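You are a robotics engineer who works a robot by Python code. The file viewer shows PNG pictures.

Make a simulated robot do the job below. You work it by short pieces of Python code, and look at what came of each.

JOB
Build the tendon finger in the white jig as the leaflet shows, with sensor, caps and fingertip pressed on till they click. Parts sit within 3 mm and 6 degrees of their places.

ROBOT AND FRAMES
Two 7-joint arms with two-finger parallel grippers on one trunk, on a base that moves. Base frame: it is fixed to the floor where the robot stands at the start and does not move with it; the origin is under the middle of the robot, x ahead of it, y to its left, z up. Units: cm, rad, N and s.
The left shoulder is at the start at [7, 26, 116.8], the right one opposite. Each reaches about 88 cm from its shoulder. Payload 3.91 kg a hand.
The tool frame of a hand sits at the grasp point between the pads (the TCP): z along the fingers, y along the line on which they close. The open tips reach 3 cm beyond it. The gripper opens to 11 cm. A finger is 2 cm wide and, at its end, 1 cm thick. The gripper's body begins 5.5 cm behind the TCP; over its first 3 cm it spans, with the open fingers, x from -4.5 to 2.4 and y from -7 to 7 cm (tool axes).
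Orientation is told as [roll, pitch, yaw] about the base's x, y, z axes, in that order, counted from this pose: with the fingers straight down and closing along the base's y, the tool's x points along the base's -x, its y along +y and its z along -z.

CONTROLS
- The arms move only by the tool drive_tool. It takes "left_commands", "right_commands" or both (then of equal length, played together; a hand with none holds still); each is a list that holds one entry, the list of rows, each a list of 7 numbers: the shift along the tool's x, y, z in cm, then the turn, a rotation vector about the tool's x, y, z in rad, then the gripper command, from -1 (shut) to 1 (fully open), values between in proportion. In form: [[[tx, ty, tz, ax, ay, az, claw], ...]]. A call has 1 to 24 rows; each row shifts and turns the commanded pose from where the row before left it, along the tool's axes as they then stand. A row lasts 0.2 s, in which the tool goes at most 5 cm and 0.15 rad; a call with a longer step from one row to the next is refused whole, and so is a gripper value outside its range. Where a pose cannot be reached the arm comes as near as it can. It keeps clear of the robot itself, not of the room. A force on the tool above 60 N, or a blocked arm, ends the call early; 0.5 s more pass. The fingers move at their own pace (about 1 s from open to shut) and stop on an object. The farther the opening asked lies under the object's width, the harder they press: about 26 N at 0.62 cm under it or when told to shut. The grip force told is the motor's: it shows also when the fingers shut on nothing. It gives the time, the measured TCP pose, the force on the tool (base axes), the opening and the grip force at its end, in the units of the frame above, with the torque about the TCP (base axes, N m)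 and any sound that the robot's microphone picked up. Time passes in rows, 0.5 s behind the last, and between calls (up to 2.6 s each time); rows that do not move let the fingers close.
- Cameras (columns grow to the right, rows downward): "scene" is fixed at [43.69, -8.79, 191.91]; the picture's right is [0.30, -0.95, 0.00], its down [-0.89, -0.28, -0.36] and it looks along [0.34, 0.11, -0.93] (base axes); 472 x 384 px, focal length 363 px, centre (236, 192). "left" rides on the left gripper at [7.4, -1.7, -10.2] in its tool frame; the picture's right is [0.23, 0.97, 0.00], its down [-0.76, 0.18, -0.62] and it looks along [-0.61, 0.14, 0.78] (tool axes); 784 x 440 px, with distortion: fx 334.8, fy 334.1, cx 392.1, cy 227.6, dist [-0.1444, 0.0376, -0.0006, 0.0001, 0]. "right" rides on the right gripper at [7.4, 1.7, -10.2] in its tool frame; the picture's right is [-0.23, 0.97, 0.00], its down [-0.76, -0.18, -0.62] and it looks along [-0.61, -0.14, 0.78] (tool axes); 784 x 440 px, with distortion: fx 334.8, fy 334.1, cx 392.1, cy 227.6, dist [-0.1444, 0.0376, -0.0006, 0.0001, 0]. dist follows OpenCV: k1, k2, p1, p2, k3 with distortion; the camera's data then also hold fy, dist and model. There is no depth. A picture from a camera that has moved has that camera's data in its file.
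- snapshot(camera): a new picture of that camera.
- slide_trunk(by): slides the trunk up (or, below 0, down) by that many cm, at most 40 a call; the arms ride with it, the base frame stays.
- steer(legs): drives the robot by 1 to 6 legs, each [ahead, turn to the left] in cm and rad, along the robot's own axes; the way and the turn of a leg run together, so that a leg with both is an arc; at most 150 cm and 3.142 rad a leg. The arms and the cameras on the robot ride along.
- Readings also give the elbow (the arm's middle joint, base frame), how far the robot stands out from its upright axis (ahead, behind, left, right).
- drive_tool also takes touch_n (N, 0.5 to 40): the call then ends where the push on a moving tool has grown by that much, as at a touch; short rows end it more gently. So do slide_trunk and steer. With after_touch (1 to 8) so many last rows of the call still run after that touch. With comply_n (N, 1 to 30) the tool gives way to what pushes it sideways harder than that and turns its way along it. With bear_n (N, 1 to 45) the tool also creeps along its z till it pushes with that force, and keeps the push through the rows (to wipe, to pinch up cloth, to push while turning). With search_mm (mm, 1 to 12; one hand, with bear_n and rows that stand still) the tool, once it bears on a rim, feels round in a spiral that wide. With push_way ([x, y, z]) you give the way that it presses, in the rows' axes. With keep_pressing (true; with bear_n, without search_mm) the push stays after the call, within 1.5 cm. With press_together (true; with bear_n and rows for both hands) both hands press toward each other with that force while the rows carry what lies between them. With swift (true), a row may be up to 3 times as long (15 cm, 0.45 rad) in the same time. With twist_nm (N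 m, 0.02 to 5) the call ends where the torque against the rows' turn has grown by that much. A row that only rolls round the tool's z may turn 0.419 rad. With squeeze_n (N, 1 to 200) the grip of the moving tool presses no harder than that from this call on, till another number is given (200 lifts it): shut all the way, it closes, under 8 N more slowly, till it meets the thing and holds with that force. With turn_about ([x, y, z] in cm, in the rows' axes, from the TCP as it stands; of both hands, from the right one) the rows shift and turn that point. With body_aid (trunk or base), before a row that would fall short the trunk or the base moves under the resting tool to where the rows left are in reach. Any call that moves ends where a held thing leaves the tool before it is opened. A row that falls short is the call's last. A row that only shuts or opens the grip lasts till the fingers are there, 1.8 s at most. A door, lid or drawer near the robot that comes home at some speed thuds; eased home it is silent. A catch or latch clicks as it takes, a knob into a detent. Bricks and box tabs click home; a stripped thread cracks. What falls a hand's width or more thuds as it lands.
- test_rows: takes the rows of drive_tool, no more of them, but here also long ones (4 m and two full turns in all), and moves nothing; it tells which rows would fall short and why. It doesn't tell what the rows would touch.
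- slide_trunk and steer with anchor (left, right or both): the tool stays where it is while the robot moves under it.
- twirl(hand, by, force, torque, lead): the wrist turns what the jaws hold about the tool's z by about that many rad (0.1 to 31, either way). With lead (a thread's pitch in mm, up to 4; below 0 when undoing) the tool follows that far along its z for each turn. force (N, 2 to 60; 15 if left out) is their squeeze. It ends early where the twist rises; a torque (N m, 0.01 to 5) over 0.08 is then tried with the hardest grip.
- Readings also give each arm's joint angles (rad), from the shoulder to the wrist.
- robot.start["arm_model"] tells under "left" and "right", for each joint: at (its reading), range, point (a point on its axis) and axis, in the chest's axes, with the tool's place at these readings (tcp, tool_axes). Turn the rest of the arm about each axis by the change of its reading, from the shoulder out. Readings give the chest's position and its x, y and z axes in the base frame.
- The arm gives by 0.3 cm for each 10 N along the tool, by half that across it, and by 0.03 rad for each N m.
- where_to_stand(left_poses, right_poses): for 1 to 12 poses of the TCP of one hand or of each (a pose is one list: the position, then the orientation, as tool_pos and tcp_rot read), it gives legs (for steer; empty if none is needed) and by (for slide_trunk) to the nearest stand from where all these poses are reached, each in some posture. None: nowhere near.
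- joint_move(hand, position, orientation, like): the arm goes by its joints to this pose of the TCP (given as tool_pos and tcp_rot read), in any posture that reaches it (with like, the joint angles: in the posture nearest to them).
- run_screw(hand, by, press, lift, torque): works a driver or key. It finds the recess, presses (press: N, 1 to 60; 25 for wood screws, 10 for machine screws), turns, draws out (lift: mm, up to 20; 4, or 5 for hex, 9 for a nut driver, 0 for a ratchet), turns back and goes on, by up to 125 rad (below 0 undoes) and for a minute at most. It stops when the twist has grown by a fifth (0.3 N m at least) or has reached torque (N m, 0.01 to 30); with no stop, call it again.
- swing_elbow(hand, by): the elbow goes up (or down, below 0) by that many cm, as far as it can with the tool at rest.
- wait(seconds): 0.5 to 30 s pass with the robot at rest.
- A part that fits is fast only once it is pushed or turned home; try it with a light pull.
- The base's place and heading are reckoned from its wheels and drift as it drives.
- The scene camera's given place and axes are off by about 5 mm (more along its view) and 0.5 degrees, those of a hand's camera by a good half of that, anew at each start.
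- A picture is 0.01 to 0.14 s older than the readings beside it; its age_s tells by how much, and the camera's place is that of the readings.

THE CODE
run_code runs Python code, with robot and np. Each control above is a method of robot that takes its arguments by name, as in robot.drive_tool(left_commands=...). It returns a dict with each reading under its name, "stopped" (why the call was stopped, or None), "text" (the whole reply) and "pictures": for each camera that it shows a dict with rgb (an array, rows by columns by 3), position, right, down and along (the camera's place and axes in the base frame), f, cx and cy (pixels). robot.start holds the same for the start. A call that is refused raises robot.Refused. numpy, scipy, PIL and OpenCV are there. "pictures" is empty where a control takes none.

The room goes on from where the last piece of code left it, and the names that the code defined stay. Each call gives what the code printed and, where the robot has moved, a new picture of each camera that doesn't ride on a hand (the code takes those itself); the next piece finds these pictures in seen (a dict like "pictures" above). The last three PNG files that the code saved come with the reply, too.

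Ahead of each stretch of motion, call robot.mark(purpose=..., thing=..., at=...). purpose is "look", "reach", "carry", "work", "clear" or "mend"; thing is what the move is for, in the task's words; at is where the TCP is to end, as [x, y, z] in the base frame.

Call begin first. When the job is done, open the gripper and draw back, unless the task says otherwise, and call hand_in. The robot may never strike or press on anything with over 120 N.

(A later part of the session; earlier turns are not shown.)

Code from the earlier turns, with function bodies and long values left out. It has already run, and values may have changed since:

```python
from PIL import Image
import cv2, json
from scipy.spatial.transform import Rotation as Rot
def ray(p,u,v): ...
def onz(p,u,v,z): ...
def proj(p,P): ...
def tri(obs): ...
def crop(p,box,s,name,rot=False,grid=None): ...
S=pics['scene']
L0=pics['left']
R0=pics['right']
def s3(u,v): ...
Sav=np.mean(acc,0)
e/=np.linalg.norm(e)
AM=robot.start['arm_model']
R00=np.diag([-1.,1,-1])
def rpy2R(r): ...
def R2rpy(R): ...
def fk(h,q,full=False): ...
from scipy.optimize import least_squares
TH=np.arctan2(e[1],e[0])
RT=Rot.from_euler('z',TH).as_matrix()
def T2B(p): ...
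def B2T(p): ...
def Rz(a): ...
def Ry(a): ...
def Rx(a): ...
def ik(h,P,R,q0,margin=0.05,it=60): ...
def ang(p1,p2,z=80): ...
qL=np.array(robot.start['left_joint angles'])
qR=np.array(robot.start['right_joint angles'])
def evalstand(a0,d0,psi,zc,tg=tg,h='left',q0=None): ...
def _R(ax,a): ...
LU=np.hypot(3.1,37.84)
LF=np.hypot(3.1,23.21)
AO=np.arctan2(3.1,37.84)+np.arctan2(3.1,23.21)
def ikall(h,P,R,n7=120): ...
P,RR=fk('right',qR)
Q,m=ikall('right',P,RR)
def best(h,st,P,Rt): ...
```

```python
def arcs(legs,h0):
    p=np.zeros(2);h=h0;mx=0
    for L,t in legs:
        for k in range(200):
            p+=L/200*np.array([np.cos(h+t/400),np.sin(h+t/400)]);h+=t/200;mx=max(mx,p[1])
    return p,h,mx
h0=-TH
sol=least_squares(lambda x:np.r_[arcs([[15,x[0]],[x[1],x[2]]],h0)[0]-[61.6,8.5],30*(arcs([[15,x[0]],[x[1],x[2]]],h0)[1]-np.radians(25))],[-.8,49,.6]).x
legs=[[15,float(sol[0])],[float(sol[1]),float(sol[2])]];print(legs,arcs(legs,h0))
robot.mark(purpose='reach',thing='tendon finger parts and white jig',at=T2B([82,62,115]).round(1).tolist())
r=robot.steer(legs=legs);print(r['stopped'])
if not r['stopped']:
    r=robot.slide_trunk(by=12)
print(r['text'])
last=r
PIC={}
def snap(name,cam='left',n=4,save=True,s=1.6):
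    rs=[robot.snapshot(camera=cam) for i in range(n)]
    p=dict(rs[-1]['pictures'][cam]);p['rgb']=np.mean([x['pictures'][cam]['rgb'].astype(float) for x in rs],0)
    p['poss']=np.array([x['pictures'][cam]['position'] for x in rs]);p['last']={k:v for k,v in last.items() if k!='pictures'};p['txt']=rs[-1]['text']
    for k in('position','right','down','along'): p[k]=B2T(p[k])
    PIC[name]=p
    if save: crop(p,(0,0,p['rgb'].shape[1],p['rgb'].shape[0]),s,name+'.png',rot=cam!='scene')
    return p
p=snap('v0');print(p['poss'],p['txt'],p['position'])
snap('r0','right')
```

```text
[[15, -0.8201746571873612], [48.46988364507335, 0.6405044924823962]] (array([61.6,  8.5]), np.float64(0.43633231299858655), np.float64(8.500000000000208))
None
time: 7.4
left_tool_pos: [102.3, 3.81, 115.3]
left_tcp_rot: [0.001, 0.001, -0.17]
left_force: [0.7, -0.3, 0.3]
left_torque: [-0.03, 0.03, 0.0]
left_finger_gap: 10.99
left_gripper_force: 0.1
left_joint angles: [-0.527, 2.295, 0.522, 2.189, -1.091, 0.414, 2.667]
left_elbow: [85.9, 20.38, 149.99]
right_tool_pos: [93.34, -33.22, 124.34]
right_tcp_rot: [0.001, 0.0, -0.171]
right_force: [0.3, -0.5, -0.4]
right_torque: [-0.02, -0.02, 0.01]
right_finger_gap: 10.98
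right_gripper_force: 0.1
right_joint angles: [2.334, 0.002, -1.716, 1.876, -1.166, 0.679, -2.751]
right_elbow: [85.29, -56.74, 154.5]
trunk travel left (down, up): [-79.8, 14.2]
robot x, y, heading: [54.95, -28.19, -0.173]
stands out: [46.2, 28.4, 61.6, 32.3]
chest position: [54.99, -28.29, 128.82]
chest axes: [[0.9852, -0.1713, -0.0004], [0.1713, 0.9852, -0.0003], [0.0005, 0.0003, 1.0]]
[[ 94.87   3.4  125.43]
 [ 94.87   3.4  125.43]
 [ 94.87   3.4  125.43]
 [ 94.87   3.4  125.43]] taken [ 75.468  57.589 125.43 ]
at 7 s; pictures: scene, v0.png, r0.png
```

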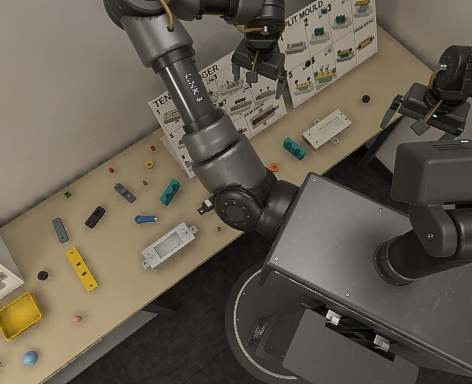

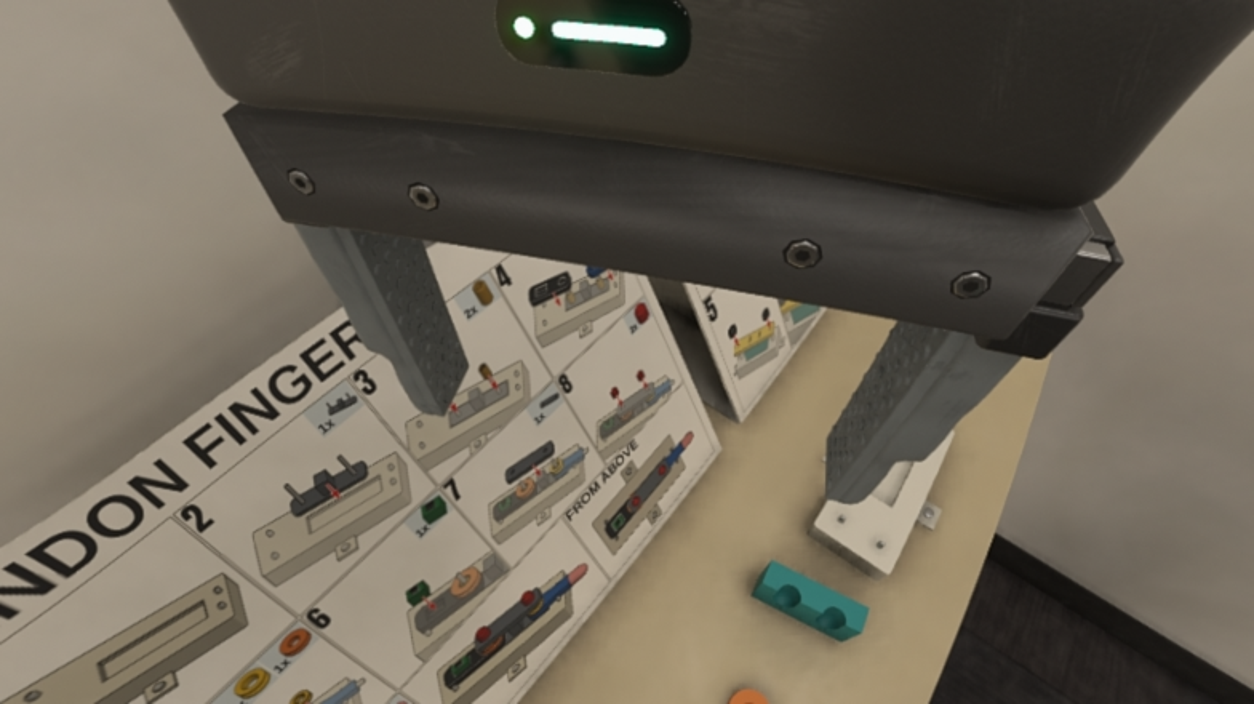

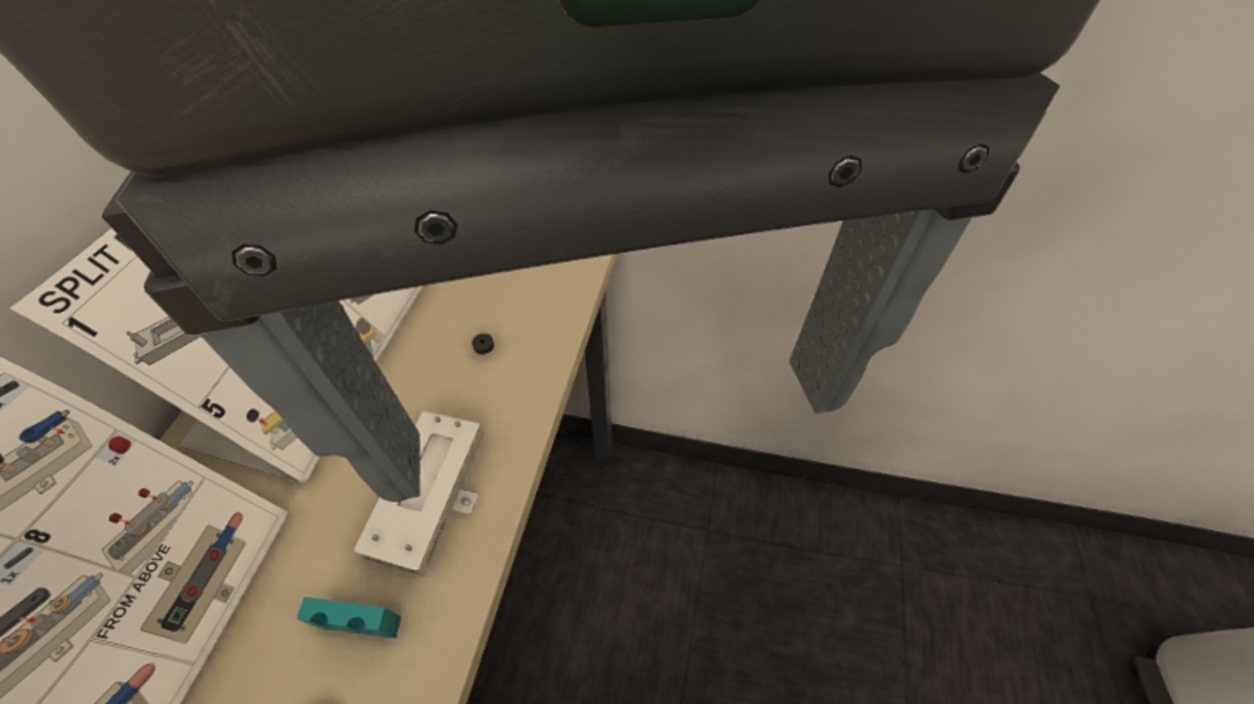

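```python
for nm,pp in(('S',S),('L0',L0),('R0',R0)):
    q=dict(pp)
    for k in('position','right','down','along'): q[k]=B2T(q[k])
    q['rgb']=Sav if nm=='S' else q['rgb'].astype(float);PIC[nm]=q
def px(nm,u,v,s=1.6): return (PIC[nm],783-((u+.5)/s-.5),439-((v+.5)/s-.5))
def s3(u,v): return (PIC['S'],(u+.5)/3-.5,(v+.5)/3-.5)
print('leaf corner',tri([px('v0',722,450),px('r0',289,513)]),tri([px('v0',722,450),px('r0',289,513),s3(860,340)]))
print('pin',tri([px('v0',841,520),px('r0',375,537)]),tri([px('v0',881,543),px('r0',408,547)]))
print('2',tri([px('v0',175,515),s3(556,276)]),tri([px('v0',347,376),s3(640,224)]))
def ortho(p,O,U,V,w,h,res):
    xs=(np.arange(int(w*res))+.5)/res;ys=(np.arange(int(h*res))+.5)/res
    X,Y=np.meshgrid(xs,ys);P=np.array(O,float)+X[...,None]*np.array(U,float)+Y[...,None]*np.array(V,float)
    uv=proj(p,P.reshape(-1,3)).reshape(X.shape+(2,)).astype(np.float32)
    return cv2.remap(p['rgb'].astype(np.float32),uv[...,0],uv[...,1],cv2.INTER_CUBIC)
def sv(a,name,g=1.0): Image.fromarray(np.clip(255*(np.clip(a,0,255)/255)**g,0,255).astype(np.uint8)).save(name)
c0=tri([px('v0',722,450),px('r0',289,513)])[0];up=np.array([0,np.sin(np.radians(30)),np.cos(np.radians(30))])
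sv(1.3*ortho(PIC['v0'],c0+[-43,0,0]+31*up,[1,0,0],-up,44,32,34),'a.png')
```

```text
leaf corner (array([98.447, 64.562, 80.833]), [0.034, 0.034]) (array([98.529, 64.493, 81.223]), [0.225, 0.255, 0.441])
pin (array([98.206, 52.848, 82.656]), [0.045, 0.045]) (array([98.272, 49.184, 82.687]), [0.091, 0.091])
2 (array([ 68.392,  78.553, 103.405]), [0.3, 0.3]) (array([ 78.44 ,  78.606, 103.412]), [0.308, 0.308])
at 7 s; pictures: a.png
```

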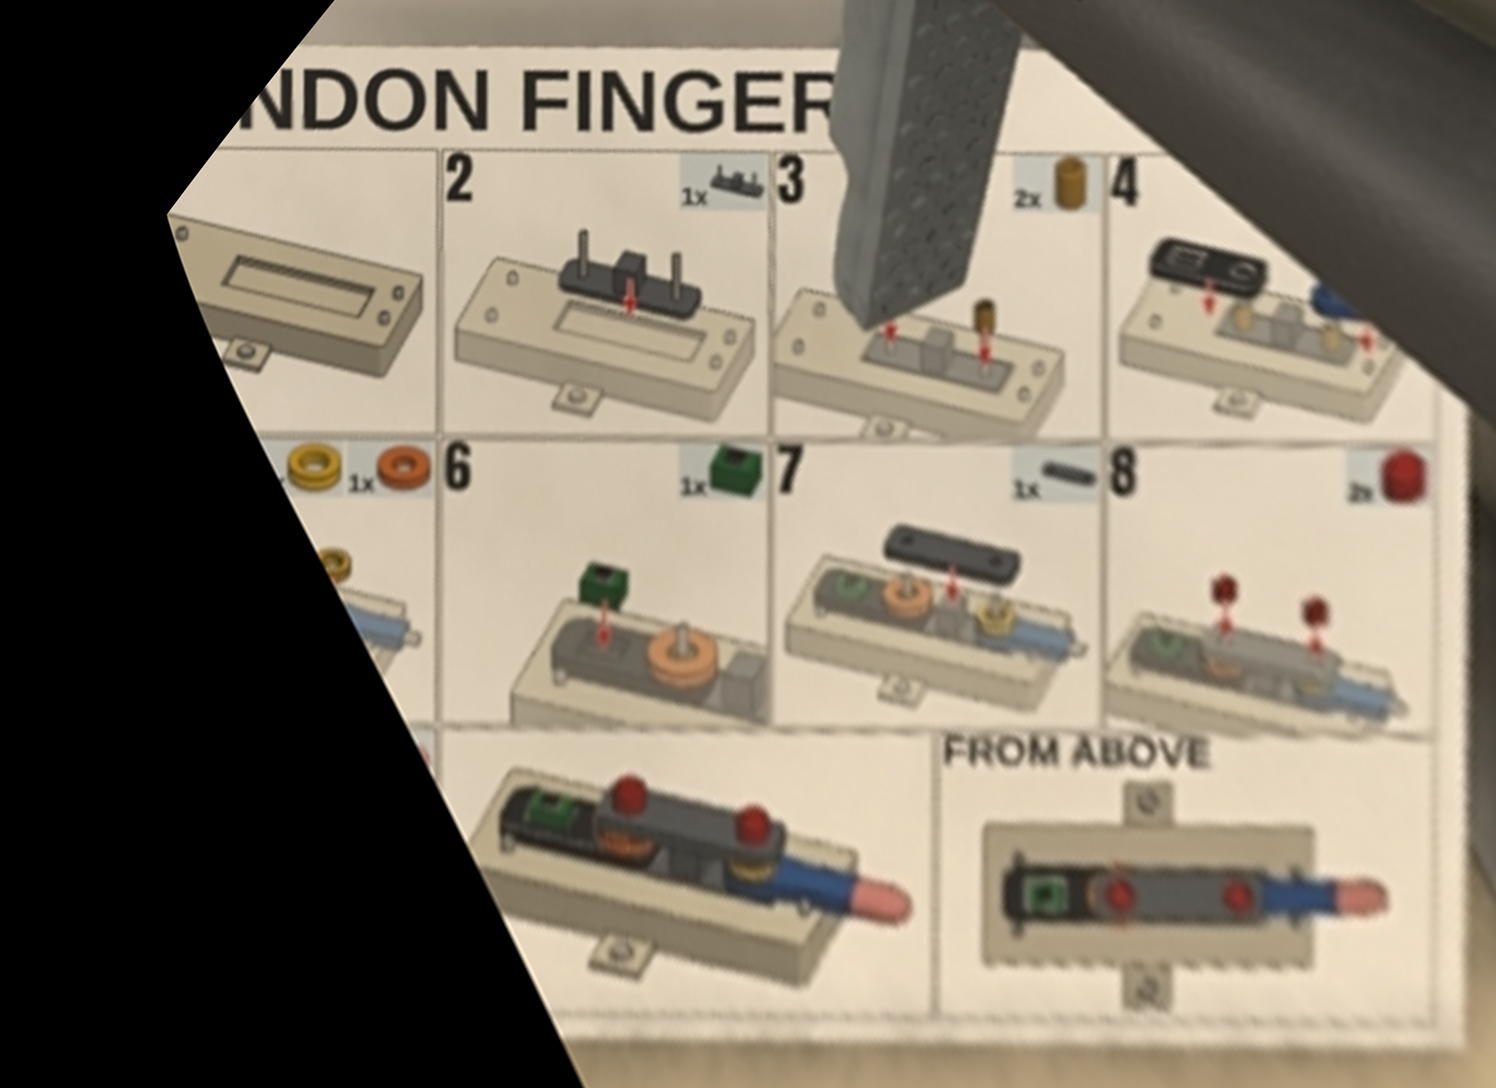

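```python
def pose(r=None,h='left'):
    r=r or last
    return B2T(r[h+'_tool_pos']),RT.T@rpy2R(r[h+'_tcp_rot'])
def stand(r=None):
    r=r or last;c=B2T(r['chest position']);return (c[0],c[1],np.degrees(r['robot x, y, heading'][2]-TH),c[2])
def ori(th,tilt=0,roll=0): return Rz(th)@Ry(-tilt)@Rx(roll)@R00   # tilt>0: fingers point ahead (away from camera side)
def angs(R):
    y,p,r=Rot.from_matrix(R@R00).as_euler('ZYX',degrees=True);return np.array([y,-p,r])
def fam(P,R,st=None,h='left',k=10):
    a0,d0,psi,zc=st or stand();Rc=Rz(psi)
    Q,m=ikall(h,Rc.T@(np.array(P,float)-[a0,d0,zc]),Rc.T@R,n7=3000)
    out=[]
    for i in np.argsort(-m):
        if all(np.abs(Q[i]-o).max()>0.6 for o in out):
            out.append(Q[i]);el=Rc@fk(h,Q[i],True)[3][3]+[a0,d0,zc];print('  m %.2f'%m[i],Q[i].round(2),'elbow',el.round(0))
            if len(out)>=k:break
    return out
print(stand(),pose()[0],angs(pose()[1]))
for nm,P,R in(('now',*pose()),('view',(45,66,100),ori(104)),('lower',(37.5,73,83.5),ori(104)),('jig',(107,51,85),ori(0)),('jig180',(107,51,85),ori(180)),('cover',(14.5,75,83.5),ori(80))):
    print(nm);fam(P,R)
from scipy.interpolate import PchipInterpolator
def claw(gap): return float(np.clip(gap/11*2-1,-1,1))
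GAP={'left':11.,'right':11.}
def plan(wps,h='left',start=None,vmax=4.0,wmax=0.13,gap=None,gapat=(0,1),ease=True):
    P0,R0_=start or pose(h=h)
    Ps=[P0]+[np.array(w[0],float) for w in wps];Rs=[R0_]+[w[1] for w in wps]
    E=np.unwrap(np.radians([angs(R) for R in Rs]),axis=0)
    d=[max(np.linalg.norm(Ps[i+1]-Ps[i])/vmax,np.linalg.norm(Rot.from_matrix(Rs[i].T@Rs[i+1]).as_rotvec())/wmax,1e-6) for i in range(len(wps))]
    s=np.r_[0,np.cumsum(d)];F=PchipInterpolator(s,np.c_[Ps,E]);ss=np.linspace(0,s[-1],400);X=F(ss)
    RR=Rot.from_matrix([ori(*np.degrees(x[3:])) for x in X])
    c=np.r_[0,np.cumsum(np.maximum(np.linalg.norm(np.diff(X[:,:3],axis=0),axis=1)/vmax,(RR[:-1].inv()*RR[1:]).magnitude()/wmax)+1e-9)]
    n_=max(1,int(np.ceil(c[-1])));w=np.ones(n_)
    if ease and n_>=2: w=np.r_[.5,np.ones(n_-1),.5] if n_<4 else np.r_[.35,.7,np.ones(n_-2),.65,.3]
    X=F(np.interp(np.cumsum(w)/w.sum()*c[-1],c,ss))
    rows=[];P,R=P0,R0_;g0=GAP[h];g1=g0 if gap is None else gap;path=[]
    for i,x in enumerate(X):
        Rn=ori(*np.degrees(x[3:]));f=np.clip(((i+1)/len(X)-gapat[0])/(gapat[1]-gapat[0]),0,1)
        rows.append([float(v) for v in np.r_[R.T@(x[:3]-P),Rot.from_matrix(R.T@Rn).as_rotvec(),claw(g0+f*(g1-g0))]]);P,R=x[:3],Rn;path.append(np.r_[x[:3],np.degrees(x[3:])])
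    return rows,np.array(path)
def test(rows,h='left'):
    r=robot.test_rows(**{h+'_commands':[rows]});print(len(rows),r['text']);return r
rows,path=plan([((58,70,108),ori(70)),((44,67,100),ori(100)),((37.5,73,90),ori(104)),((37.5,73,83.5),ori(104))],gap=5);r=test(rows)
```

```text
(np.float64(61.22785588460849), np.float64(8.681812240172794), np.float64(25.382172286251706), np.float64(128.82)) [ 81.295  62.216 115.3  ] [25.554 -0.057  0.057]
now
  m 0.31 [-0.57  2.26  0.6   2.18 -1.16  0.4   2.66] elbow [ 59.  67. 149.]
  m 0.19 [ 2.49 -0.13  2.37  2.2   0.58  0.44  2.81] elbow [ 80.  43. 157.]
  m 0.17 [ 2.47  0.95 -2.36  2.18 -1.3   0.39  2.66] elbow [ 59.  69. 146.]
  m 0.07 [ 2.14 -0.33  1.84  2.18  1.19  0.4   2.86] elbow [ 89.  40. 148.]
view
lower
  m 0.30 [ 1.92  2.23 -2.27  1.62 -1.17 -0.23  2.37] elbow [ 26.  55. 120.]
  m 0.29 [ 1.12  1.89 -2.27  1.71 -0.44  0.01  2.71] elbow [ 32.  64. 131.]
  m 0.23 [ 1.14  0.92  2.27  1.61  1.24 -0.27 -2.78] elbow [ 59.  71. 118.]
  m 0.15 [ 0.52  1.79 -1.95  1.72 -0.14  0.04  2.85] elbow [ 37.  67. 133.]
  m 0.10 [-1.05  0.83  0.95  1.59 -1.36 -0.35  2.29] elbow [ 26.  53. 115.]
  m 0.05 [-0.09  1.77 -1.54  1.72  0.06  0.05  2.95] elbow [ 41.  69. 133.]
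  m 0.03 [2.93 1.37 1.68 1.72 0.1  0.05 2.97] elbow [ 41.  70. 133.]
  m 0.03 [-0.01  0.26  1.59  1.72  0.   -1.98 -0.22] elbow [51. 47. 93.]
jig
  m 0.45 [ 1.47  0.23 -2.11  1.16 -1.01  0.12  2.12] elbow [ 87.  57. 124.]
  m 0.15 [ 0.55 -0.07 -0.12  1.31 -0.   -1.86 -0.3 ] elbow [78. 42. 98.]
  m 0.13 [ 0.59 -0.02 -0.35  1.26  0.6  -1.87 -0.72] elbow [78. 43. 99.]
  m 0.13 [ 0.57 -0.13  0.11  1.26 -0.6  -1.87  0.11] elbow [79. 41. 99.]
  m 0.10 [ 1.24  0.28 -1.51  1.02 -1.37 -0.26  1.83] elbow [ 85.  57. 117.]
  m 0.08 [ 0.69 -0.01 -0.55  1.09  1.2  -1.93 -1.17] elbow [ 81.  45. 101.]
  m 0.08 [ 0.67 -0.17  0.34  1.09 -1.21 -1.93  0.57] elbow [ 82.  41. 101.]
  m 0.01 [ 1.62 -0.4   2.55  1.25  0.65  0.31 -3.  ] elbow [ 94.  39. 128.]
jig180
  m 0.45 [ 1.47  0.23 -2.11  1.16 -1.01  0.12 -1.02] elbow [ 87.  57. 124.]
  m 0.15 [ 0.55 -0.07 -0.12  1.31  0.   -1.86  2.84] elbow [78. 42. 98.]
  m 0.13 [ 0.59 -0.02 -0.35  1.26  0.6  -1.87  2.42] elbow [78. 43. 99.]
  m 0.12 [ 0.6  -0.15  0.19  1.22 -0.81 -1.89 -2.88] elbow [ 80.  41. 100.]
  m 0.10 [ 1.24  0.28 -1.51  1.02 -1.37 -0.26 -1.31] elbow [ 85.  57. 117.]
  m 0.08 [ 0.69 -0.01 -0.56  1.09  1.21 -1.93  1.97] elbow [ 81.  45. 101.]
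  m 0.04 [ 0.72 -0.17  0.41  0.99 -1.41 -1.96 -2.4 ] elbow [ 83.  42. 102.]
  m 0.01 [ 1.62 -0.39  2.56  1.25  0.64  0.31  0.14] elbow [ 94.  39. 128.]
cover
  m 0.43 [-0.27  0.79  1.94  0.75  0.99 -1.58 -1.86] elbow [ 37.  58. 106.]
  m 0.36 [-0.53  0.73  2.21  0.67 -1.1  -1.5   0.02] elbow [ 31.  53. 107.]
  m 0.33 [-0.33  0.66  2.16  0.94 -0.5  -1.68 -0.58] elbow [ 36.  53. 103.]
  m 0.32 [-0.29  0.66  1.95  0.96  0.39 -1.68 -1.3 ] elbow [ 37.  54. 102.]
  m 0.29 [ 1.99  2.19 -2.28  0.61 -1.17  0.14  1.05] elbow [ 27.  57. 119.]
  m 0.29 [1.86 1.79 2.28 0.89 0.67 0.5  2.71] elbow [ 32.  64. 124.]
  m 0.20 [ 2.46  2.37 -1.08  0.52 -1.25 -1.25  0.25] elbow [ 29.  54. 110.]
  m 0.17 [ 2.65  1.91  0.59  0.48  1.27 -0.07 -2.84] elbow [ 33.  63. 117.]
  m 0.13 [-1.02  0.93  1.13  0.45 -1.29 -0.15  0.81] elbow [ 28.  57. 117.]
  m 0.13 [-1.02  1.36 -1.29  0.83  0.84  0.42  2.87] elbow [ 33.  64. 122.]
18 every row is in reach
at 7 s; pictures: scene
```

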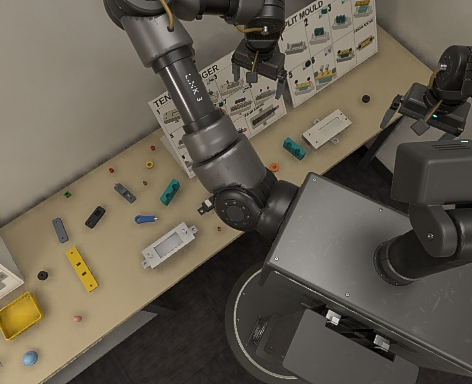

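```python
def longrows(wps,h='left'):
    P,R=pose(h=h);rows=[]
    for Pn,Rn in wps:
        Pn=np.array(Pn,float);rows.append([float(v) for v in np.r_[R.T@(Pn-P),Rot.from_matrix(R.T@Rn).as_rotvec(),claw(GAP[h])]]);P,R=Pn,Rn
    return rows
A=[((58,70,108),ori(70)),((44,67,100),ori(100)),((37.5,73,90),ori(104)),((37.5,73,83.5),ori(104)),((37.5,73,89),ori(104))]
toj=[((48,63,90),ori(90,10)),((60,61,90),ori(70,10)),((75,58,90),ori(40,5)),((92,53,90),ori(10)),((107,51,89),ori(0)),((107,51,85),ori(0))]
r=test(longrows(A+toj))
r=test(longrows(A+toj+[((114,51,85),ori(0))]+toj[-2::-1]+[((14.5,75,90),ori(80)),((14.5,75,83.5),ori(80))]))
print({k:v for k,v in r.items() if k!='pictures'})
```

```text
11 left hand would fall short: row 9, 10, 11 (row 9: joint 1, 2 at its end (1 is at the shoulder); short by 16.7 cm and 0.506 rad; another posture of the arm reaches the last pose; with body_aid the robot looks for a place from which the rows are in reach)
19 left hand would fall short: row 9, 10, 11, 12, 13, 14, 15 (row 9: joint 1, 2 at its end (1 is at the shoulder); short by 16.7 cm and 0.506 rad; another posture of the arm reaches the last pose; with body_aid the robot looks for a place from which the rows are in reach)
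{'stopped': None, 'text': 'left hand would fall short: row 9, 10, 11, 12, 13, 14, 15 (row 9: joint 1, 2 at its end (1 is at the shoulder); short by 16.7 cm and 0.506 rad; another posture of the arm reaches the last pose; with body_aid the robot looks for a place from which the rows are in reach)', 'left hand would fall short': 'row 9, 10, 11, 12, 13, 14, 15 (row 9: joint 1, 2 at its end (1 is at the shoulder); short by 16.7 cm and 0.506 rad; another posture of the arm reaches the last pose; with body_aid the robot looks for a place from which the rows are in reach)'}
at 7 s; pictures: scene
```

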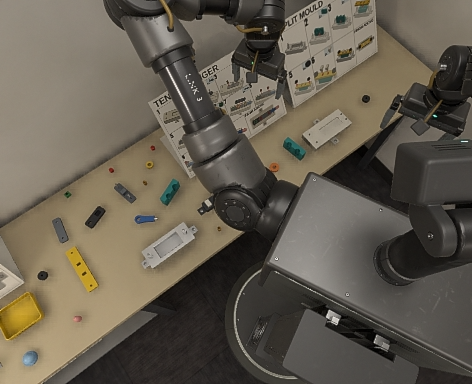

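```python
def sols(P,R,st=None,h='left',n7=2500):
    a0,d0,psi,zc=st or stand();Rc=Rz(psi)
    return ikall(h,Rc.T@(np.array(P,float)-[a0,d0,zc]),Rc.T@R,n7=n7)
def famB(P,R,st=None):
    Q,m=sols(P,R,st);k=(Q[:,0]>0.6)&(Q[:,2]<-0.6)&(Q[:,4]<0.3)
    if not k.any(): return -1,None
    i=np.argmax(np.where(k,m,-9));return m[i],Q[i]
def fkw(q,st=None,h='left'):
    a0,d0,psi,zc=st or stand();Rc=Rz(psi);P,R,ax,pt=fk(h,q,True);o=np.array([a0,d0,zc])
    return Rc@P+o,Rc@R,pt@Rc.T+o
st=stand()
for zc in(128.8,135,141):
    print('zc',zc)
    for P,R in A[1:]+toj+[((114,51,85),ori(0)),((114,51,92),ori(0)),((14.5,75,83.5),ori(80)),((22,84,83.5),ori(90,15)),((53,82,83.5),ori(90,15)),((38,61.5,83.5),ori(-36)),((81.5,51,83.5),ori(0)),((54.5,45,83.5),ori(30)),((54.5,45,89),ori(30))]:
        m,q=famB(P,R,(st[0],st[1],st[2],zc));print(' ',P,angs(R).round(),'%.2f'%m,None if q is None else q.round(2))
```

```text
zc 128.8
  (44, 67, 100) [100.  -0.   0.] 0.11 [ 1.42  2.21 -1.64  2.25 -1.36 -0.05  2.9 ]
  (37.5, 73, 90) [104.  -0.   0.] 0.43 [ 1.42  2.13 -2.05  1.8  -0.97 -0.05  2.57]
  (37.5, 73, 83.5) [104.  -0.   0.] 0.30 [ 1.92  2.23 -2.27  1.63 -1.17 -0.23  2.37]
  (37.5, 73, 89) [104.  -0.   0.] 0.44 [ 1.45  2.13 -2.09  1.78 -0.95 -0.06  2.56]
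  (48, 63, 90) [90. 10.  0.] 0.16 [ 0.6   1.91 -1.81  2.35 -0.35 -0.61  2.77]
  (60, 61, 90) [70. 10.  0.] -1.00 None
  (75, 58, 90) [40.  5.  0.] -1.00 None
  (92, 53, 90) [10. -0.  0.] 0.42 [ 1.62  0.61 -2.14  1.89 -1.04 -0.12  2.54]
  (107, 51, 89) [ 0. -0.  0.] 0.44 [ 1.57  0.25 -2.13  1.26 -1.03  0.16  2.18]
  (107, 51, 85) [ 0. -0.  0.] 0.45 [ 1.47  0.23 -2.11  1.16 -1.01  0.12  2.12]
  (114, 51, 85) [ 0. -0.  0.] 0.27 [ 1.41 -0.05 -2.29  0.59 -0.99  0.47  1.96]
  (114, 51, 92) [ 0. -0.  0.] 0.38 [ 1.57  0.04 -2.19  0.81 -1.09  0.4   2.01]
  (14.5, 75, 83.5) [80. -0.  0.] 0.29 [ 1.99  2.19 -2.27  0.61 -1.17  0.14  1.05]
  (22, 84, 83.5) [90. 15.  0.] 0.34 [ 2.01  2.22 -2.22  0.94 -0.92 -0.02  1.48]
  (53, 82, 83.5) [90. 15.  0.] 0.33 [ 1.36  1.66 -2.22  1.69 -0.6  -0.31  2.67]
  (38, 61.5, 83.5) [-36.  -0.   0.] 0.34 [ 0.6   1.81 -2.23  2.05  0.04 -0.28  0.34]
  (81.5, 51, 83.5) [ 0. -0.  0.] 0.42 [ 1.37  0.76 -2.1   2.09 -1.04 -0.44  2.37]
  (54.5, 45, 83.5) [30. -0.  0.] 0.01 [ 0.92  1.26 -2.52  2.51 -0.   -1.12  1.91]
  (54.5, 45, 89) [30. -0.  0.] -1.00 None
zc 135
  (44, 67, 100) [100.  -0.   0.] 0.19 [ 1.56  2.19 -1.93  2.16 -1.26 -0.19  2.81]
  (37.5, 73, 90) [104.  -0.   0.] 0.30 [ 1.91  2.22 -2.26  1.63 -1.16 -0.23  2.38]
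  (37.5, 73, 83.5) [104.  -0.   0.] 0.22 [ 2.24  2.35 -2.35  1.42 -1.24 -0.41  2.13]
  (37.5, 73, 89) [104.  -0.   0.] 0.28 [ 1.96  2.24 -2.28  1.6  -1.18 -0.25  2.34]
  (48, 63, 90) [90. 10.  0.] 0.30 [ 0.97  1.76 -2.25  2.21 -0.26 -0.66  2.7 ]
  (60, 61, 90) [70. 10.  0.] 0.18 [ 0.73  1.49 -1.71  2.28 -0.69 -0.79  2.82]
  (75, 58, 90) [40.  5.  0.] 0.27 [ 0.96  1.13 -1.56  2.14 -1.19 -0.59  2.73]
  (92, 53, 90) [10. -0.  0.] 0.47 [ 1.45  0.59 -2.1   1.76 -1.   -0.2   2.43]
  (107, 51, 89) [ 0. -0.  0.] 0.46 [ 1.42  0.22 -2.1   1.1  -1.    0.11  2.08]
  (107, 51, 85) [ 0. -0.  0.] 0.49 [ 1.32  0.18 -2.08  0.96 -0.98  0.1   2.  ]
  (114, 51, 85) [ 0. -0.  0.] -1.00 None
  (114, 51, 92) [ 0. -0.  0.] 0.30 [ 1.43 -0.03 -2.26  0.62 -1.01  0.45  1.96]
  (14.5, 75, 83.5) [80. -0.  0.] 0.15 [ 2.59  2.41 -1.14  0.47 -0.81 -1.23 -0.17]
  (22, 84, 83.5) [90. 15.  0.] 0.30 [ 2.34  2.24 -2.27  0.61 -0.93 -0.11  1.15]
  (53, 82, 83.5) [90. 15.  0.] 0.29 [ 0.61  1.5  -1.68  1.54 -0.39 -0.27  2.71]
  (38, 61.5, 83.5) [-36.  -0.   0.] 0.10 [ 1.98  2.47 -2.47  1.84 -1.03 -0.46 -0.12]
  (81.5, 51, 83.5) [ 0. -0.  0.] 0.52 [ 1.19  0.74 -2.04  1.92 -0.95 -0.49  2.21]
  (54.5, 45, 83.5) [30. -0.  0.] -1.00 None
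  (54.5, 45, 89) [30. -0.  0.] 0.03 [ 0.89  1.25 -2.49  2.49 -0.   -1.11  1.91]
zc 141
  (44, 67, 100) [100.  -0.   0.] 0.29 [ 1.73  2.17 -2.2   2.04 -1.16 -0.3   2.71]
  (37.5, 73, 90) [104.  -0.   0.] 0.22 [ 2.22  2.34 -2.34  1.44 -1.24 -0.4   2.15]
  (37.5, 73, 83.5) [104.  -0.   0.] 0.14 [ 2.43  2.42 -2.42  1.21 -1.16 -0.49  1.89]
  (37.5, 73, 89) [104.  -0.   0.] 0.21 [ 2.26  2.36 -2.36  1.4  -1.24 -0.42  2.11]
  (48, 63, 90) [90. 10.  0.] 0.29 [ 0.72  1.55 -2.21  2.05 -0.01 -0.65  2.71]
  (60, 61, 90) [70. 10.  0.] 0.34 [ 0.63  1.4  -1.77  2.11 -0.44 -0.78  2.66]
  (75, 58, 90) [40.  5.  0.] 0.46 [ 0.81  1.08 -1.55  1.98 -1.   -0.64  2.54]
  (92, 53, 90) [10. -0.  0.] 0.52 [ 1.29  0.57 -2.05  1.6  -0.95 -0.25  2.31]
  (107, 51, 89) [ 0. -0.  0.] 0.50 [ 1.27  0.15 -2.07  0.87 -0.97  0.1   1.95]
  (107, 51, 85) [ 0. -0.  0.] 0.37 [ 1.2   0.07 -2.19  0.69 -0.87  0.21  1.94]
  (114, 51, 85) [ 0. -0.  0.] -1.00 None
  (114, 51, 92) [ 0. -0.  0.] -1.00 None
  (14.5, 75, 83.5) [80. -0.  0.] -1.00 None
  (22, 84, 83.5) [90. 15.  0.] 0.10 [ 2.87  2.41 -1.26  0.41 -0.38 -0.95 -0.33]
  (53, 82, 83.5) [90. 15.  0.] 0.26 [ 0.6   1.35 -1.82  1.36 -0.26 -0.23  2.74]
  (38, 61.5, 83.5) [-36.  -0.   0.] 0.02 [ 2.16  2.55 -2.55  1.64 -0.98 -0.52 -0.33]
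  (81.5, 51, 83.5) [ 0. -0.  0.] 0.61 [ 1.02  0.71 -1.96  1.73 -0.86 -0.51  2.03]
  (54.5, 45, 83.5) [30. -0.  0.] 0.30 [ 0.6   1.06 -2.27  2.11  0.05 -0.95  1.93]
  (54.5, 45, 89) [30. -0.  0.] -1.00 None
at 7 s; pictures: none, as the robot has not moved
```

```python
def lean(dirn,a): return Rz(dirn)@Ry(a)@Rz(-dirn)   # wrist leans toward azimuth dirn by a
def famB(P,R,st=None):
    Q,m=sols(P,R,st,n7=6000);k=(Q[:,0]>0.3)&(Q[:,2]<-0.6)&(Q[:,4]<0.3)
    if not k.any(): return -1,None
    i=np.argmax(np.where(k,m,-9));return m[i],Q[i]
for P in((48,63,92),(57,62.5,92),(68,61,92),(80,57,91)):
    b=np.degrees(np.arctan2(P[1]-35.2,P[0]-56.4))
    for a in(0,8,15):
        m,q=famB(P,lean(b,a)@ori(b-60));print(P,a,'%.2f'%m,None if q is None else q.round(2))
q0=np.array(last['left_joint angles'])
for P,R in(((42,66,98),ori(80)),((40,68,96),ori(90)),((42,68,100),ori(85,10))):
    m,q1=famB(P,R);print(P,m,q1)
    if q1 is None: continue
    for t in np.linspace(0,1,9):
        p_,R_,pt=fkw(q0+(q1-q0)*t);print('   ',p_.round(0),angs(R_).round(0),'elbow',pt[3].round(0),'wrist',pt[5].round(0))
```

```text
(48, 63, 92) 0 -1.00 None
(48, 63, 92) 8 0.30 [ 1.52  2.08 -2.02  2.21 -1.16 -0.13  2.01]
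(48, 63, 92) 15 0.39 [ 1.41  2.04 -1.99  2.13 -1.08  0.04  1.96]
(57, 62.5, 92) 0 0.15 [ 0.35  1.78 -1.14  2.36 -0.84 -0.36  2.13]
(57, 62.5, 92) 8 0.24 [ 1.6   1.76 -2.08  2.27 -1.19 -0.17  2.08]
(57, 62.5, 92) 15 0.33 [ 1.37  1.75 -1.9   2.19 -1.13 -0.    2.  ]
(68, 61, 92) 0 0.18 [ 1.76  1.36 -2.3   2.33 -1.13 -0.34  2.11]
(68, 61, 92) 8 0.27 [ 1.62  1.37 -2.11  2.24 -1.18 -0.15  2.04]
(68, 61, 92) 15 0.32 [ 1.73  1.34 -2.24  2.15 -1.14  0.02  1.97]
(80, 57, 91) 0 0.33 [ 1.6   0.96 -2.11  2.18 -1.12 -0.27  1.98]
(80, 57, 91) 8 0.38 [ 1.66  0.92 -2.19  2.09 -1.08 -0.08  1.92]
(80, 57, 91) 15 0.37 [ 1.66  0.89 -2.19  2.   -1.09  0.08  1.87]
(42, 66, 98) 0.28254141749708284 [ 1.294  2.25  -1.74   2.231 -1.159 -0.092  2.471]
    [ 81.  62. 115.] [25. -0.  0.] elbow [ 59.  66. 150.] wrist [ 81.  62. 134.]
    [ 76.  68. 117.] [34.  4.  6.] elbow [ 54.  65. 152.] wrist [ 76.  66. 136.]
    [ 70.  72. 118.] [42.  7. 10.] elbow [ 48.  63. 153.] wrist [ 70.  68. 137.]
    [ 63.  75. 119.] [51. 10. 12.] elbow [ 43.  61. 153.] wrist [ 64.  70. 137.]
    [ 56.  76. 117.] [59. 12. 11.] elbow [ 38.  60. 151.] wrist [ 57.  71. 135.]
    [ 50.  76. 114.] [67. 11.  9.] elbow [ 33.  58. 148.] wrist [ 51.  71. 132.]
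    [ 45.  74. 109.] [73.  9.  7.] elbow [ 29.  57. 144.] wrist [ 47.  70. 128.]
    [ 43.  70. 104.] [78.  5.  3.] elbow [ 26.  55. 140.] wrist [ 43.  68. 123.]
    [42. 66. 98.] [80.  0. -0.] elbow [ 24.  55. 134.] wrist [ 42.  66. 117.]
(40, 68, 96) 0.39217684375823714 [ 0.82   2.173 -1.775  2.121 -0.646 -0.036  2.581]
    [ 81.  62. 115.] [25. -0.  0.] elbow [ 59.  66. 150.] wrist [ 81.  62. 134.]
    [ 77.  67. 115.] [34.  2.  3.] elbow [ 55.  66. 151.] wrist [ 77.  66. 134.]
    [ 72.  71. 114.] [43.  4.  5.] elbow [ 51.  65. 152.] wrist [ 72.  69. 133.]
    [ 66.  74. 113.] [52.  6.  5.] elbow [ 47.  64. 152.] wrist [ 66.  72. 132.]
    [ 60.  76. 111.] [60.  7.  4.] elbow [ 42.  63. 151.] wrist [ 60.  73. 130.]
    [ 54.  76. 109.] [69.  7.  3.] elbow [ 39.  62. 149.] wrist [ 54.  73. 127.]
    [ 48.  75. 105.] [77.  5.  2.] elbow [ 35.  61. 147.] wrist [ 48.  73. 124.]
    [ 44.  72. 101.] [84.  3.  1.] elbow [ 32.  60. 144.] wrist [ 44.  71. 120.]
    [40. 68. 96.] [90.  0. -0.] elbow [ 29.  59. 141.] wrist [ 40.  68. 115.]
(42, 68, 100) -1 None
at 7 s; pictures: none, as the robot has not moved
```

```python
v0=PIC['v0'];Pt,Rt=pose()
CR0=np.array([[0.2278,0.9737,0],[-0.7611,0.1783,-0.6237],[-0.6074,0.1417,0.7817]]).T
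CR0=Rt.T@np.array([v0['right'],v0['down'],v0['along']]).T;CP0=Rt.T@(v0['position']-Pt);print(CR0.T,CP0)
def camat(P,R,CP=None,CR=None):
    CP=np.array([7.4,-1.7,-10.2]) if CP is None else CP;CR=CR0 if CR is None else CR
    c={k:v0[k] for k in('f','fy','cx','cy','dist')};M=R@CR;c.update(position=np.array(P,float)+R@CP,right=M[:,0],down=M[:,1],along=M[:,2]);return c
def disp(uv,s=1.6): return ((np.array([783,439])-uv+.5)*s).round()
K=np.array([(57,65,81.5),(67,65,81.5),(57,74,96),(67,74,96),(62,67,85),(62,71,92),(37.5,73,81),(22,84,81),(53,82,81),(38,61.5,81),(14.5,75,81)])
for P,R in(((42,66,98),ori(80)),((42,66,98),ori(65)),((44,65,99),ori(70,-6)),((42,66,100),ori(60))):
    print(P,angs(R).round(),famB(P,R));print(disp(proj(camat(P,R),K)).tolist())
```

```text
[[ 0.225  0.974  0.001]
 [-0.762  0.176 -0.623]
 [-0.608  0.139  0.782]] [  7.264  -1.651 -10.124]
(42, 66, 98) [80. -0.  0.] (np.float64(0.28254141749708284), array([ 1.294,  2.25 , -1.74 ,  2.231, -1.159, -0.092,  2.471]))
[[928.0, 584.0], [1108.0, 582.0], [1028.0, 236.0], [1260.0, 251.0], [1048.0, 520.0], [1111.0, 365.0], [554.0, 432.0], [366.0, 286.0], [801.0, 324.0], [534.0, 651.0], [217.0, 382.0]]
(42, 66, 98) [65. -0.  0.] (np.float64(0.28265842449793865), array([ 1.3  ,  2.25 , -1.74 ,  2.231, -1.165, -0.093,  2.209]))
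[[906.0, 509.0], [1049.0, 467.0], [936.0, 176.0], [1106.0, 161.0], [995.0, 425.0], [1022.0, 277.0], [521.0, 453.0], [284.0, 346.0], [732.0, 296.0], [560.0, 674.0], [137.0, 485.0]]
(44, 65, 99) [70. -6. -0.] (np.float64(0.26228100340422733), array([ 1.165,  2.167, -1.637,  2.251, -1.183,  0.007,  2.412]))
[[869.0, 492.0], [1025.0, 463.0], [915.0, 170.0], [1111.0, 159.0], [967.0, 420.0], [1004.0, 276.0], [509.0, 409.0], [301.0, 296.0], [729.0, 267.0], [524.0, 613.0], [170.0, 418.0]]
(42, 66, 100) [60. -0.  0.] (np.float64(0.25897117715895357), array([ 1.25 ,  2.268, -1.654,  2.254, -1.184, -0.045,  2.144]))
[[881.0, 501.0], [1009.0, 450.0], [889.0, 197.0], [1040.0, 171.0], [957.0, 418.0], [973.0, 283.0], [517.0, 476.0], [272.0, 388.0], [706.0, 309.0], [573.0, 684.0], [137.0, 538.0]]
at 7 s; pictures: none, as the robot has not moved
```

```python
LOG=[]
def rep(r,h='left'):
    global last
    last=r;LOG.append({k:v for k,v in r.items() if k!='pictures'})
    P,R=pose(r,h);Pf=fkw(np.array(r[h+'_joint angles']),h=h)[0]
    known={'stopped','text','time','pictures','trunk travel left (down, up)','robot x, y, heading','stands out','chest position','chest axes'}|{a+b for a in('left','right') for b in('_tool_pos','_tcp_rot','_force','_torque','_finger_gap','_gripper_force','_joint angles','_elbow')}
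    print('t',r['time'],'stop:',r['stopped'],'| P',P.round(2),'fk',Pf.round(2),'ang',angs(R).round(2),'F',B2T(r[h+'_force']).round(1),'M',B2T(r[h+'_torque']).round(2),'gap',r[h+'_finger_gap'],'grip',r[h+'_gripper_force'],'\n   q',r[h+'_joint angles'],'stand',np.round(stand(r),2),{k:v for k,v in r.items() if k not in known})
    return r
P,R=np.array([42,66,98.]),ori(80)
robot.mark(purpose='reach',thing='grey link with two pins',at=T2B(P).round(1).tolist())
r=rep(robot.joint_move(hand='left',position=T2B(P).tolist(),orientation=R2rpy(RT@R).tolist(),like=[1.4,2.26,-1.82,2.23,-1.2,-0.1,2.46]))
p=snap('v1')
sv(1.3*ortho(p,c0+[-43,0,0]+31*up,[1,0,0],-up,24,32,34),'a.png')
```

```text
t 11.4 stop: None | P [42.04 66.06 97.94] fk [42.14 66.08 98.08] ang [80.04  0.06  0.17] F [-0.1  0.5 -0.2] M [-0.01  0.03 -0.02] gap 10.99 grip 0.0 
   q [1.306, 2.253, -1.733, 2.234, -1.178, -0.093, 2.473] stand [ 61.2    8.67  25.38 128.79] {}
at 11 s; pictures: scene, v1.png, a.png
```

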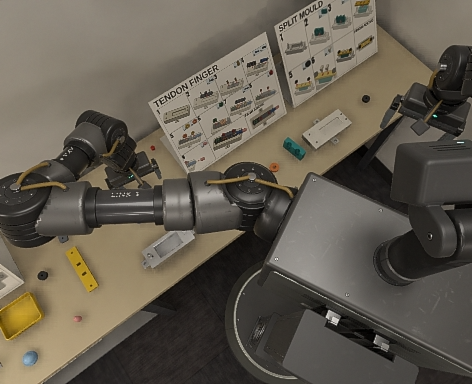

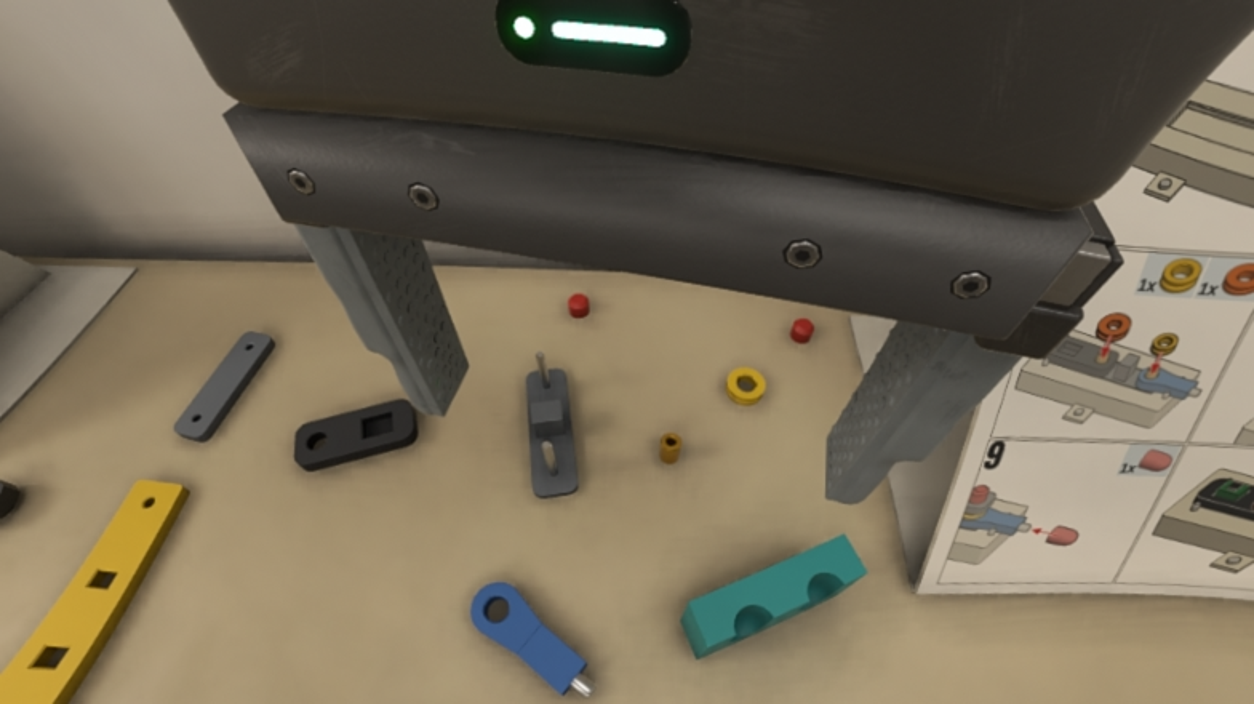

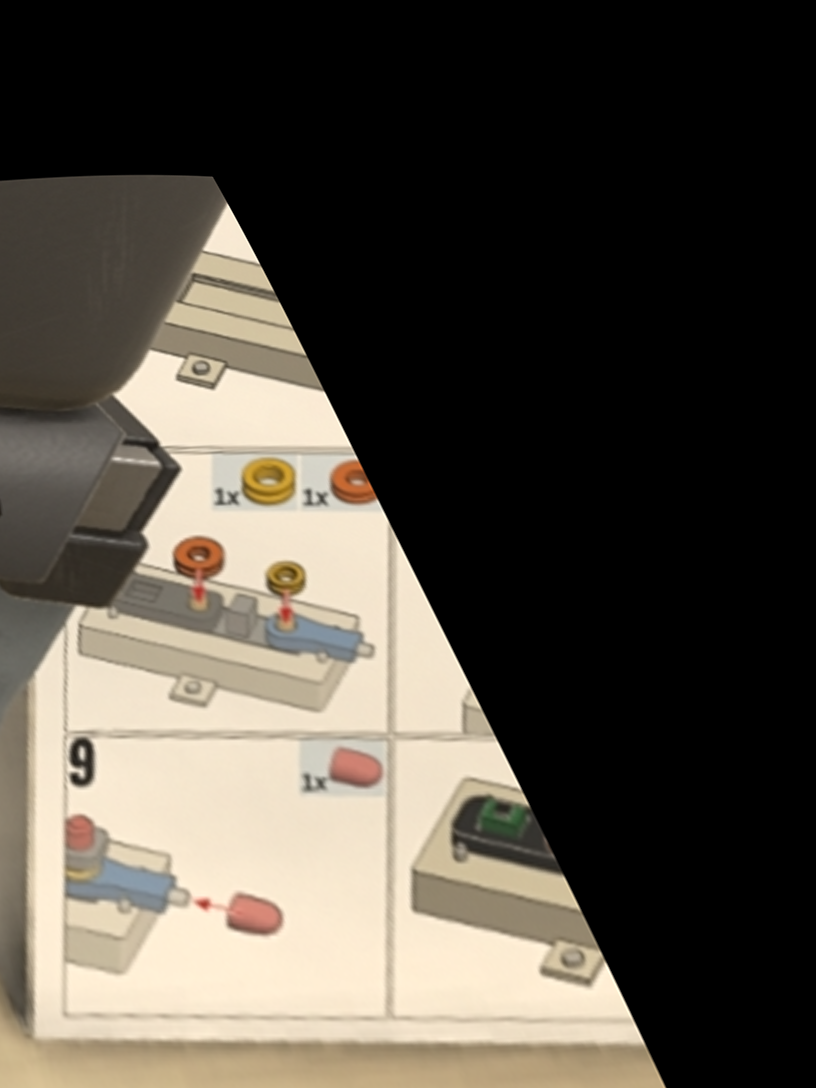

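```python
ZM={}
def zoom(nm,cU,cV,w,h,s,out,g=0.8,gain=1.0,lines=None,dots=None,cam=None):
    # centre in display (rotated) raw pixels; returns nothing, saves picture; zp(out,x,y) gives raw pixel
    p=PIC[nm];W_,H_=int(w*s),int(h*s);u0,v0_=783-cU,439-cV
    X,Y=np.meshgrid(np.arange(W_),np.arange(H_))
    im=cv2.remap(p['rgb'].astype(np.float32),(u0-(X-W_/2)/s).astype(np.float32),(v0_-(Y-H_/2)/s).astype(np.float32),cv2.INTER_CUBIC)
    im=np.clip(255*gain*(np.clip(im,0,255)/255)**g,0,255).astype(np.uint8).copy()
    f=lambda uv:np.c_[(u0-uv[:,0])*s+W_/2,(v0_-uv[:,1])*s+H_/2]
    for L in lines or []: cv2.polylines(im,[(f(proj(cam or p,np.array(L,float)))*16).astype(np.int32)],False,(0,255,255),1,cv2.LINE_AA,4)
    if dots is not None:
        for d in f(np.atleast_2d(dots)): cv2.circle(im,(int(d[0]*16),int(d[1]*16)),24,(255,0,255),-1,cv2.LINE_AA,4)
    ZM[out]=(nm,u0,v0_,W_,H_,s)
    if not out.startswith('_'): Image.fromarray(im).save(out+'.png')
    return im
def zoomP(nm,P,w,h,s,out,**k):
    u,v=proj(k.get('cam') or PIC[nm],np.array(P,float))[0];return zoom(nm,783-u,439-v,w,h,s,out,**k)
def zp(out,x,y):
    nm,u0,v0_,W_,H_,s=ZM[out];return (PIC[nm],u0-(x-W_/2)/s,v0_-(y-H_/2)/s)
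zoom('v1',410,255,220,160,6,'z1')
tc=camat([0,0,0],np.eye(3))
def padlines(gap,z0=-4):
    return [[(1,y,z0),(1,y,0),(1,y,3),(-1,y,3),(-1,y,0),(-1,y,z0)] for y in(gap/2,-gap/2)]
zoom('v1',245,205,130,130,8,'z2',lines=padlines(10.99),cam=tc,g=.6)
zoom('v1',575,260,130,130,8,'z3',lines=padlines(10.99),cam=tc,g=.6)
```

```text
at 11 s; pictures: z1.png, z2.png, z3.png
```

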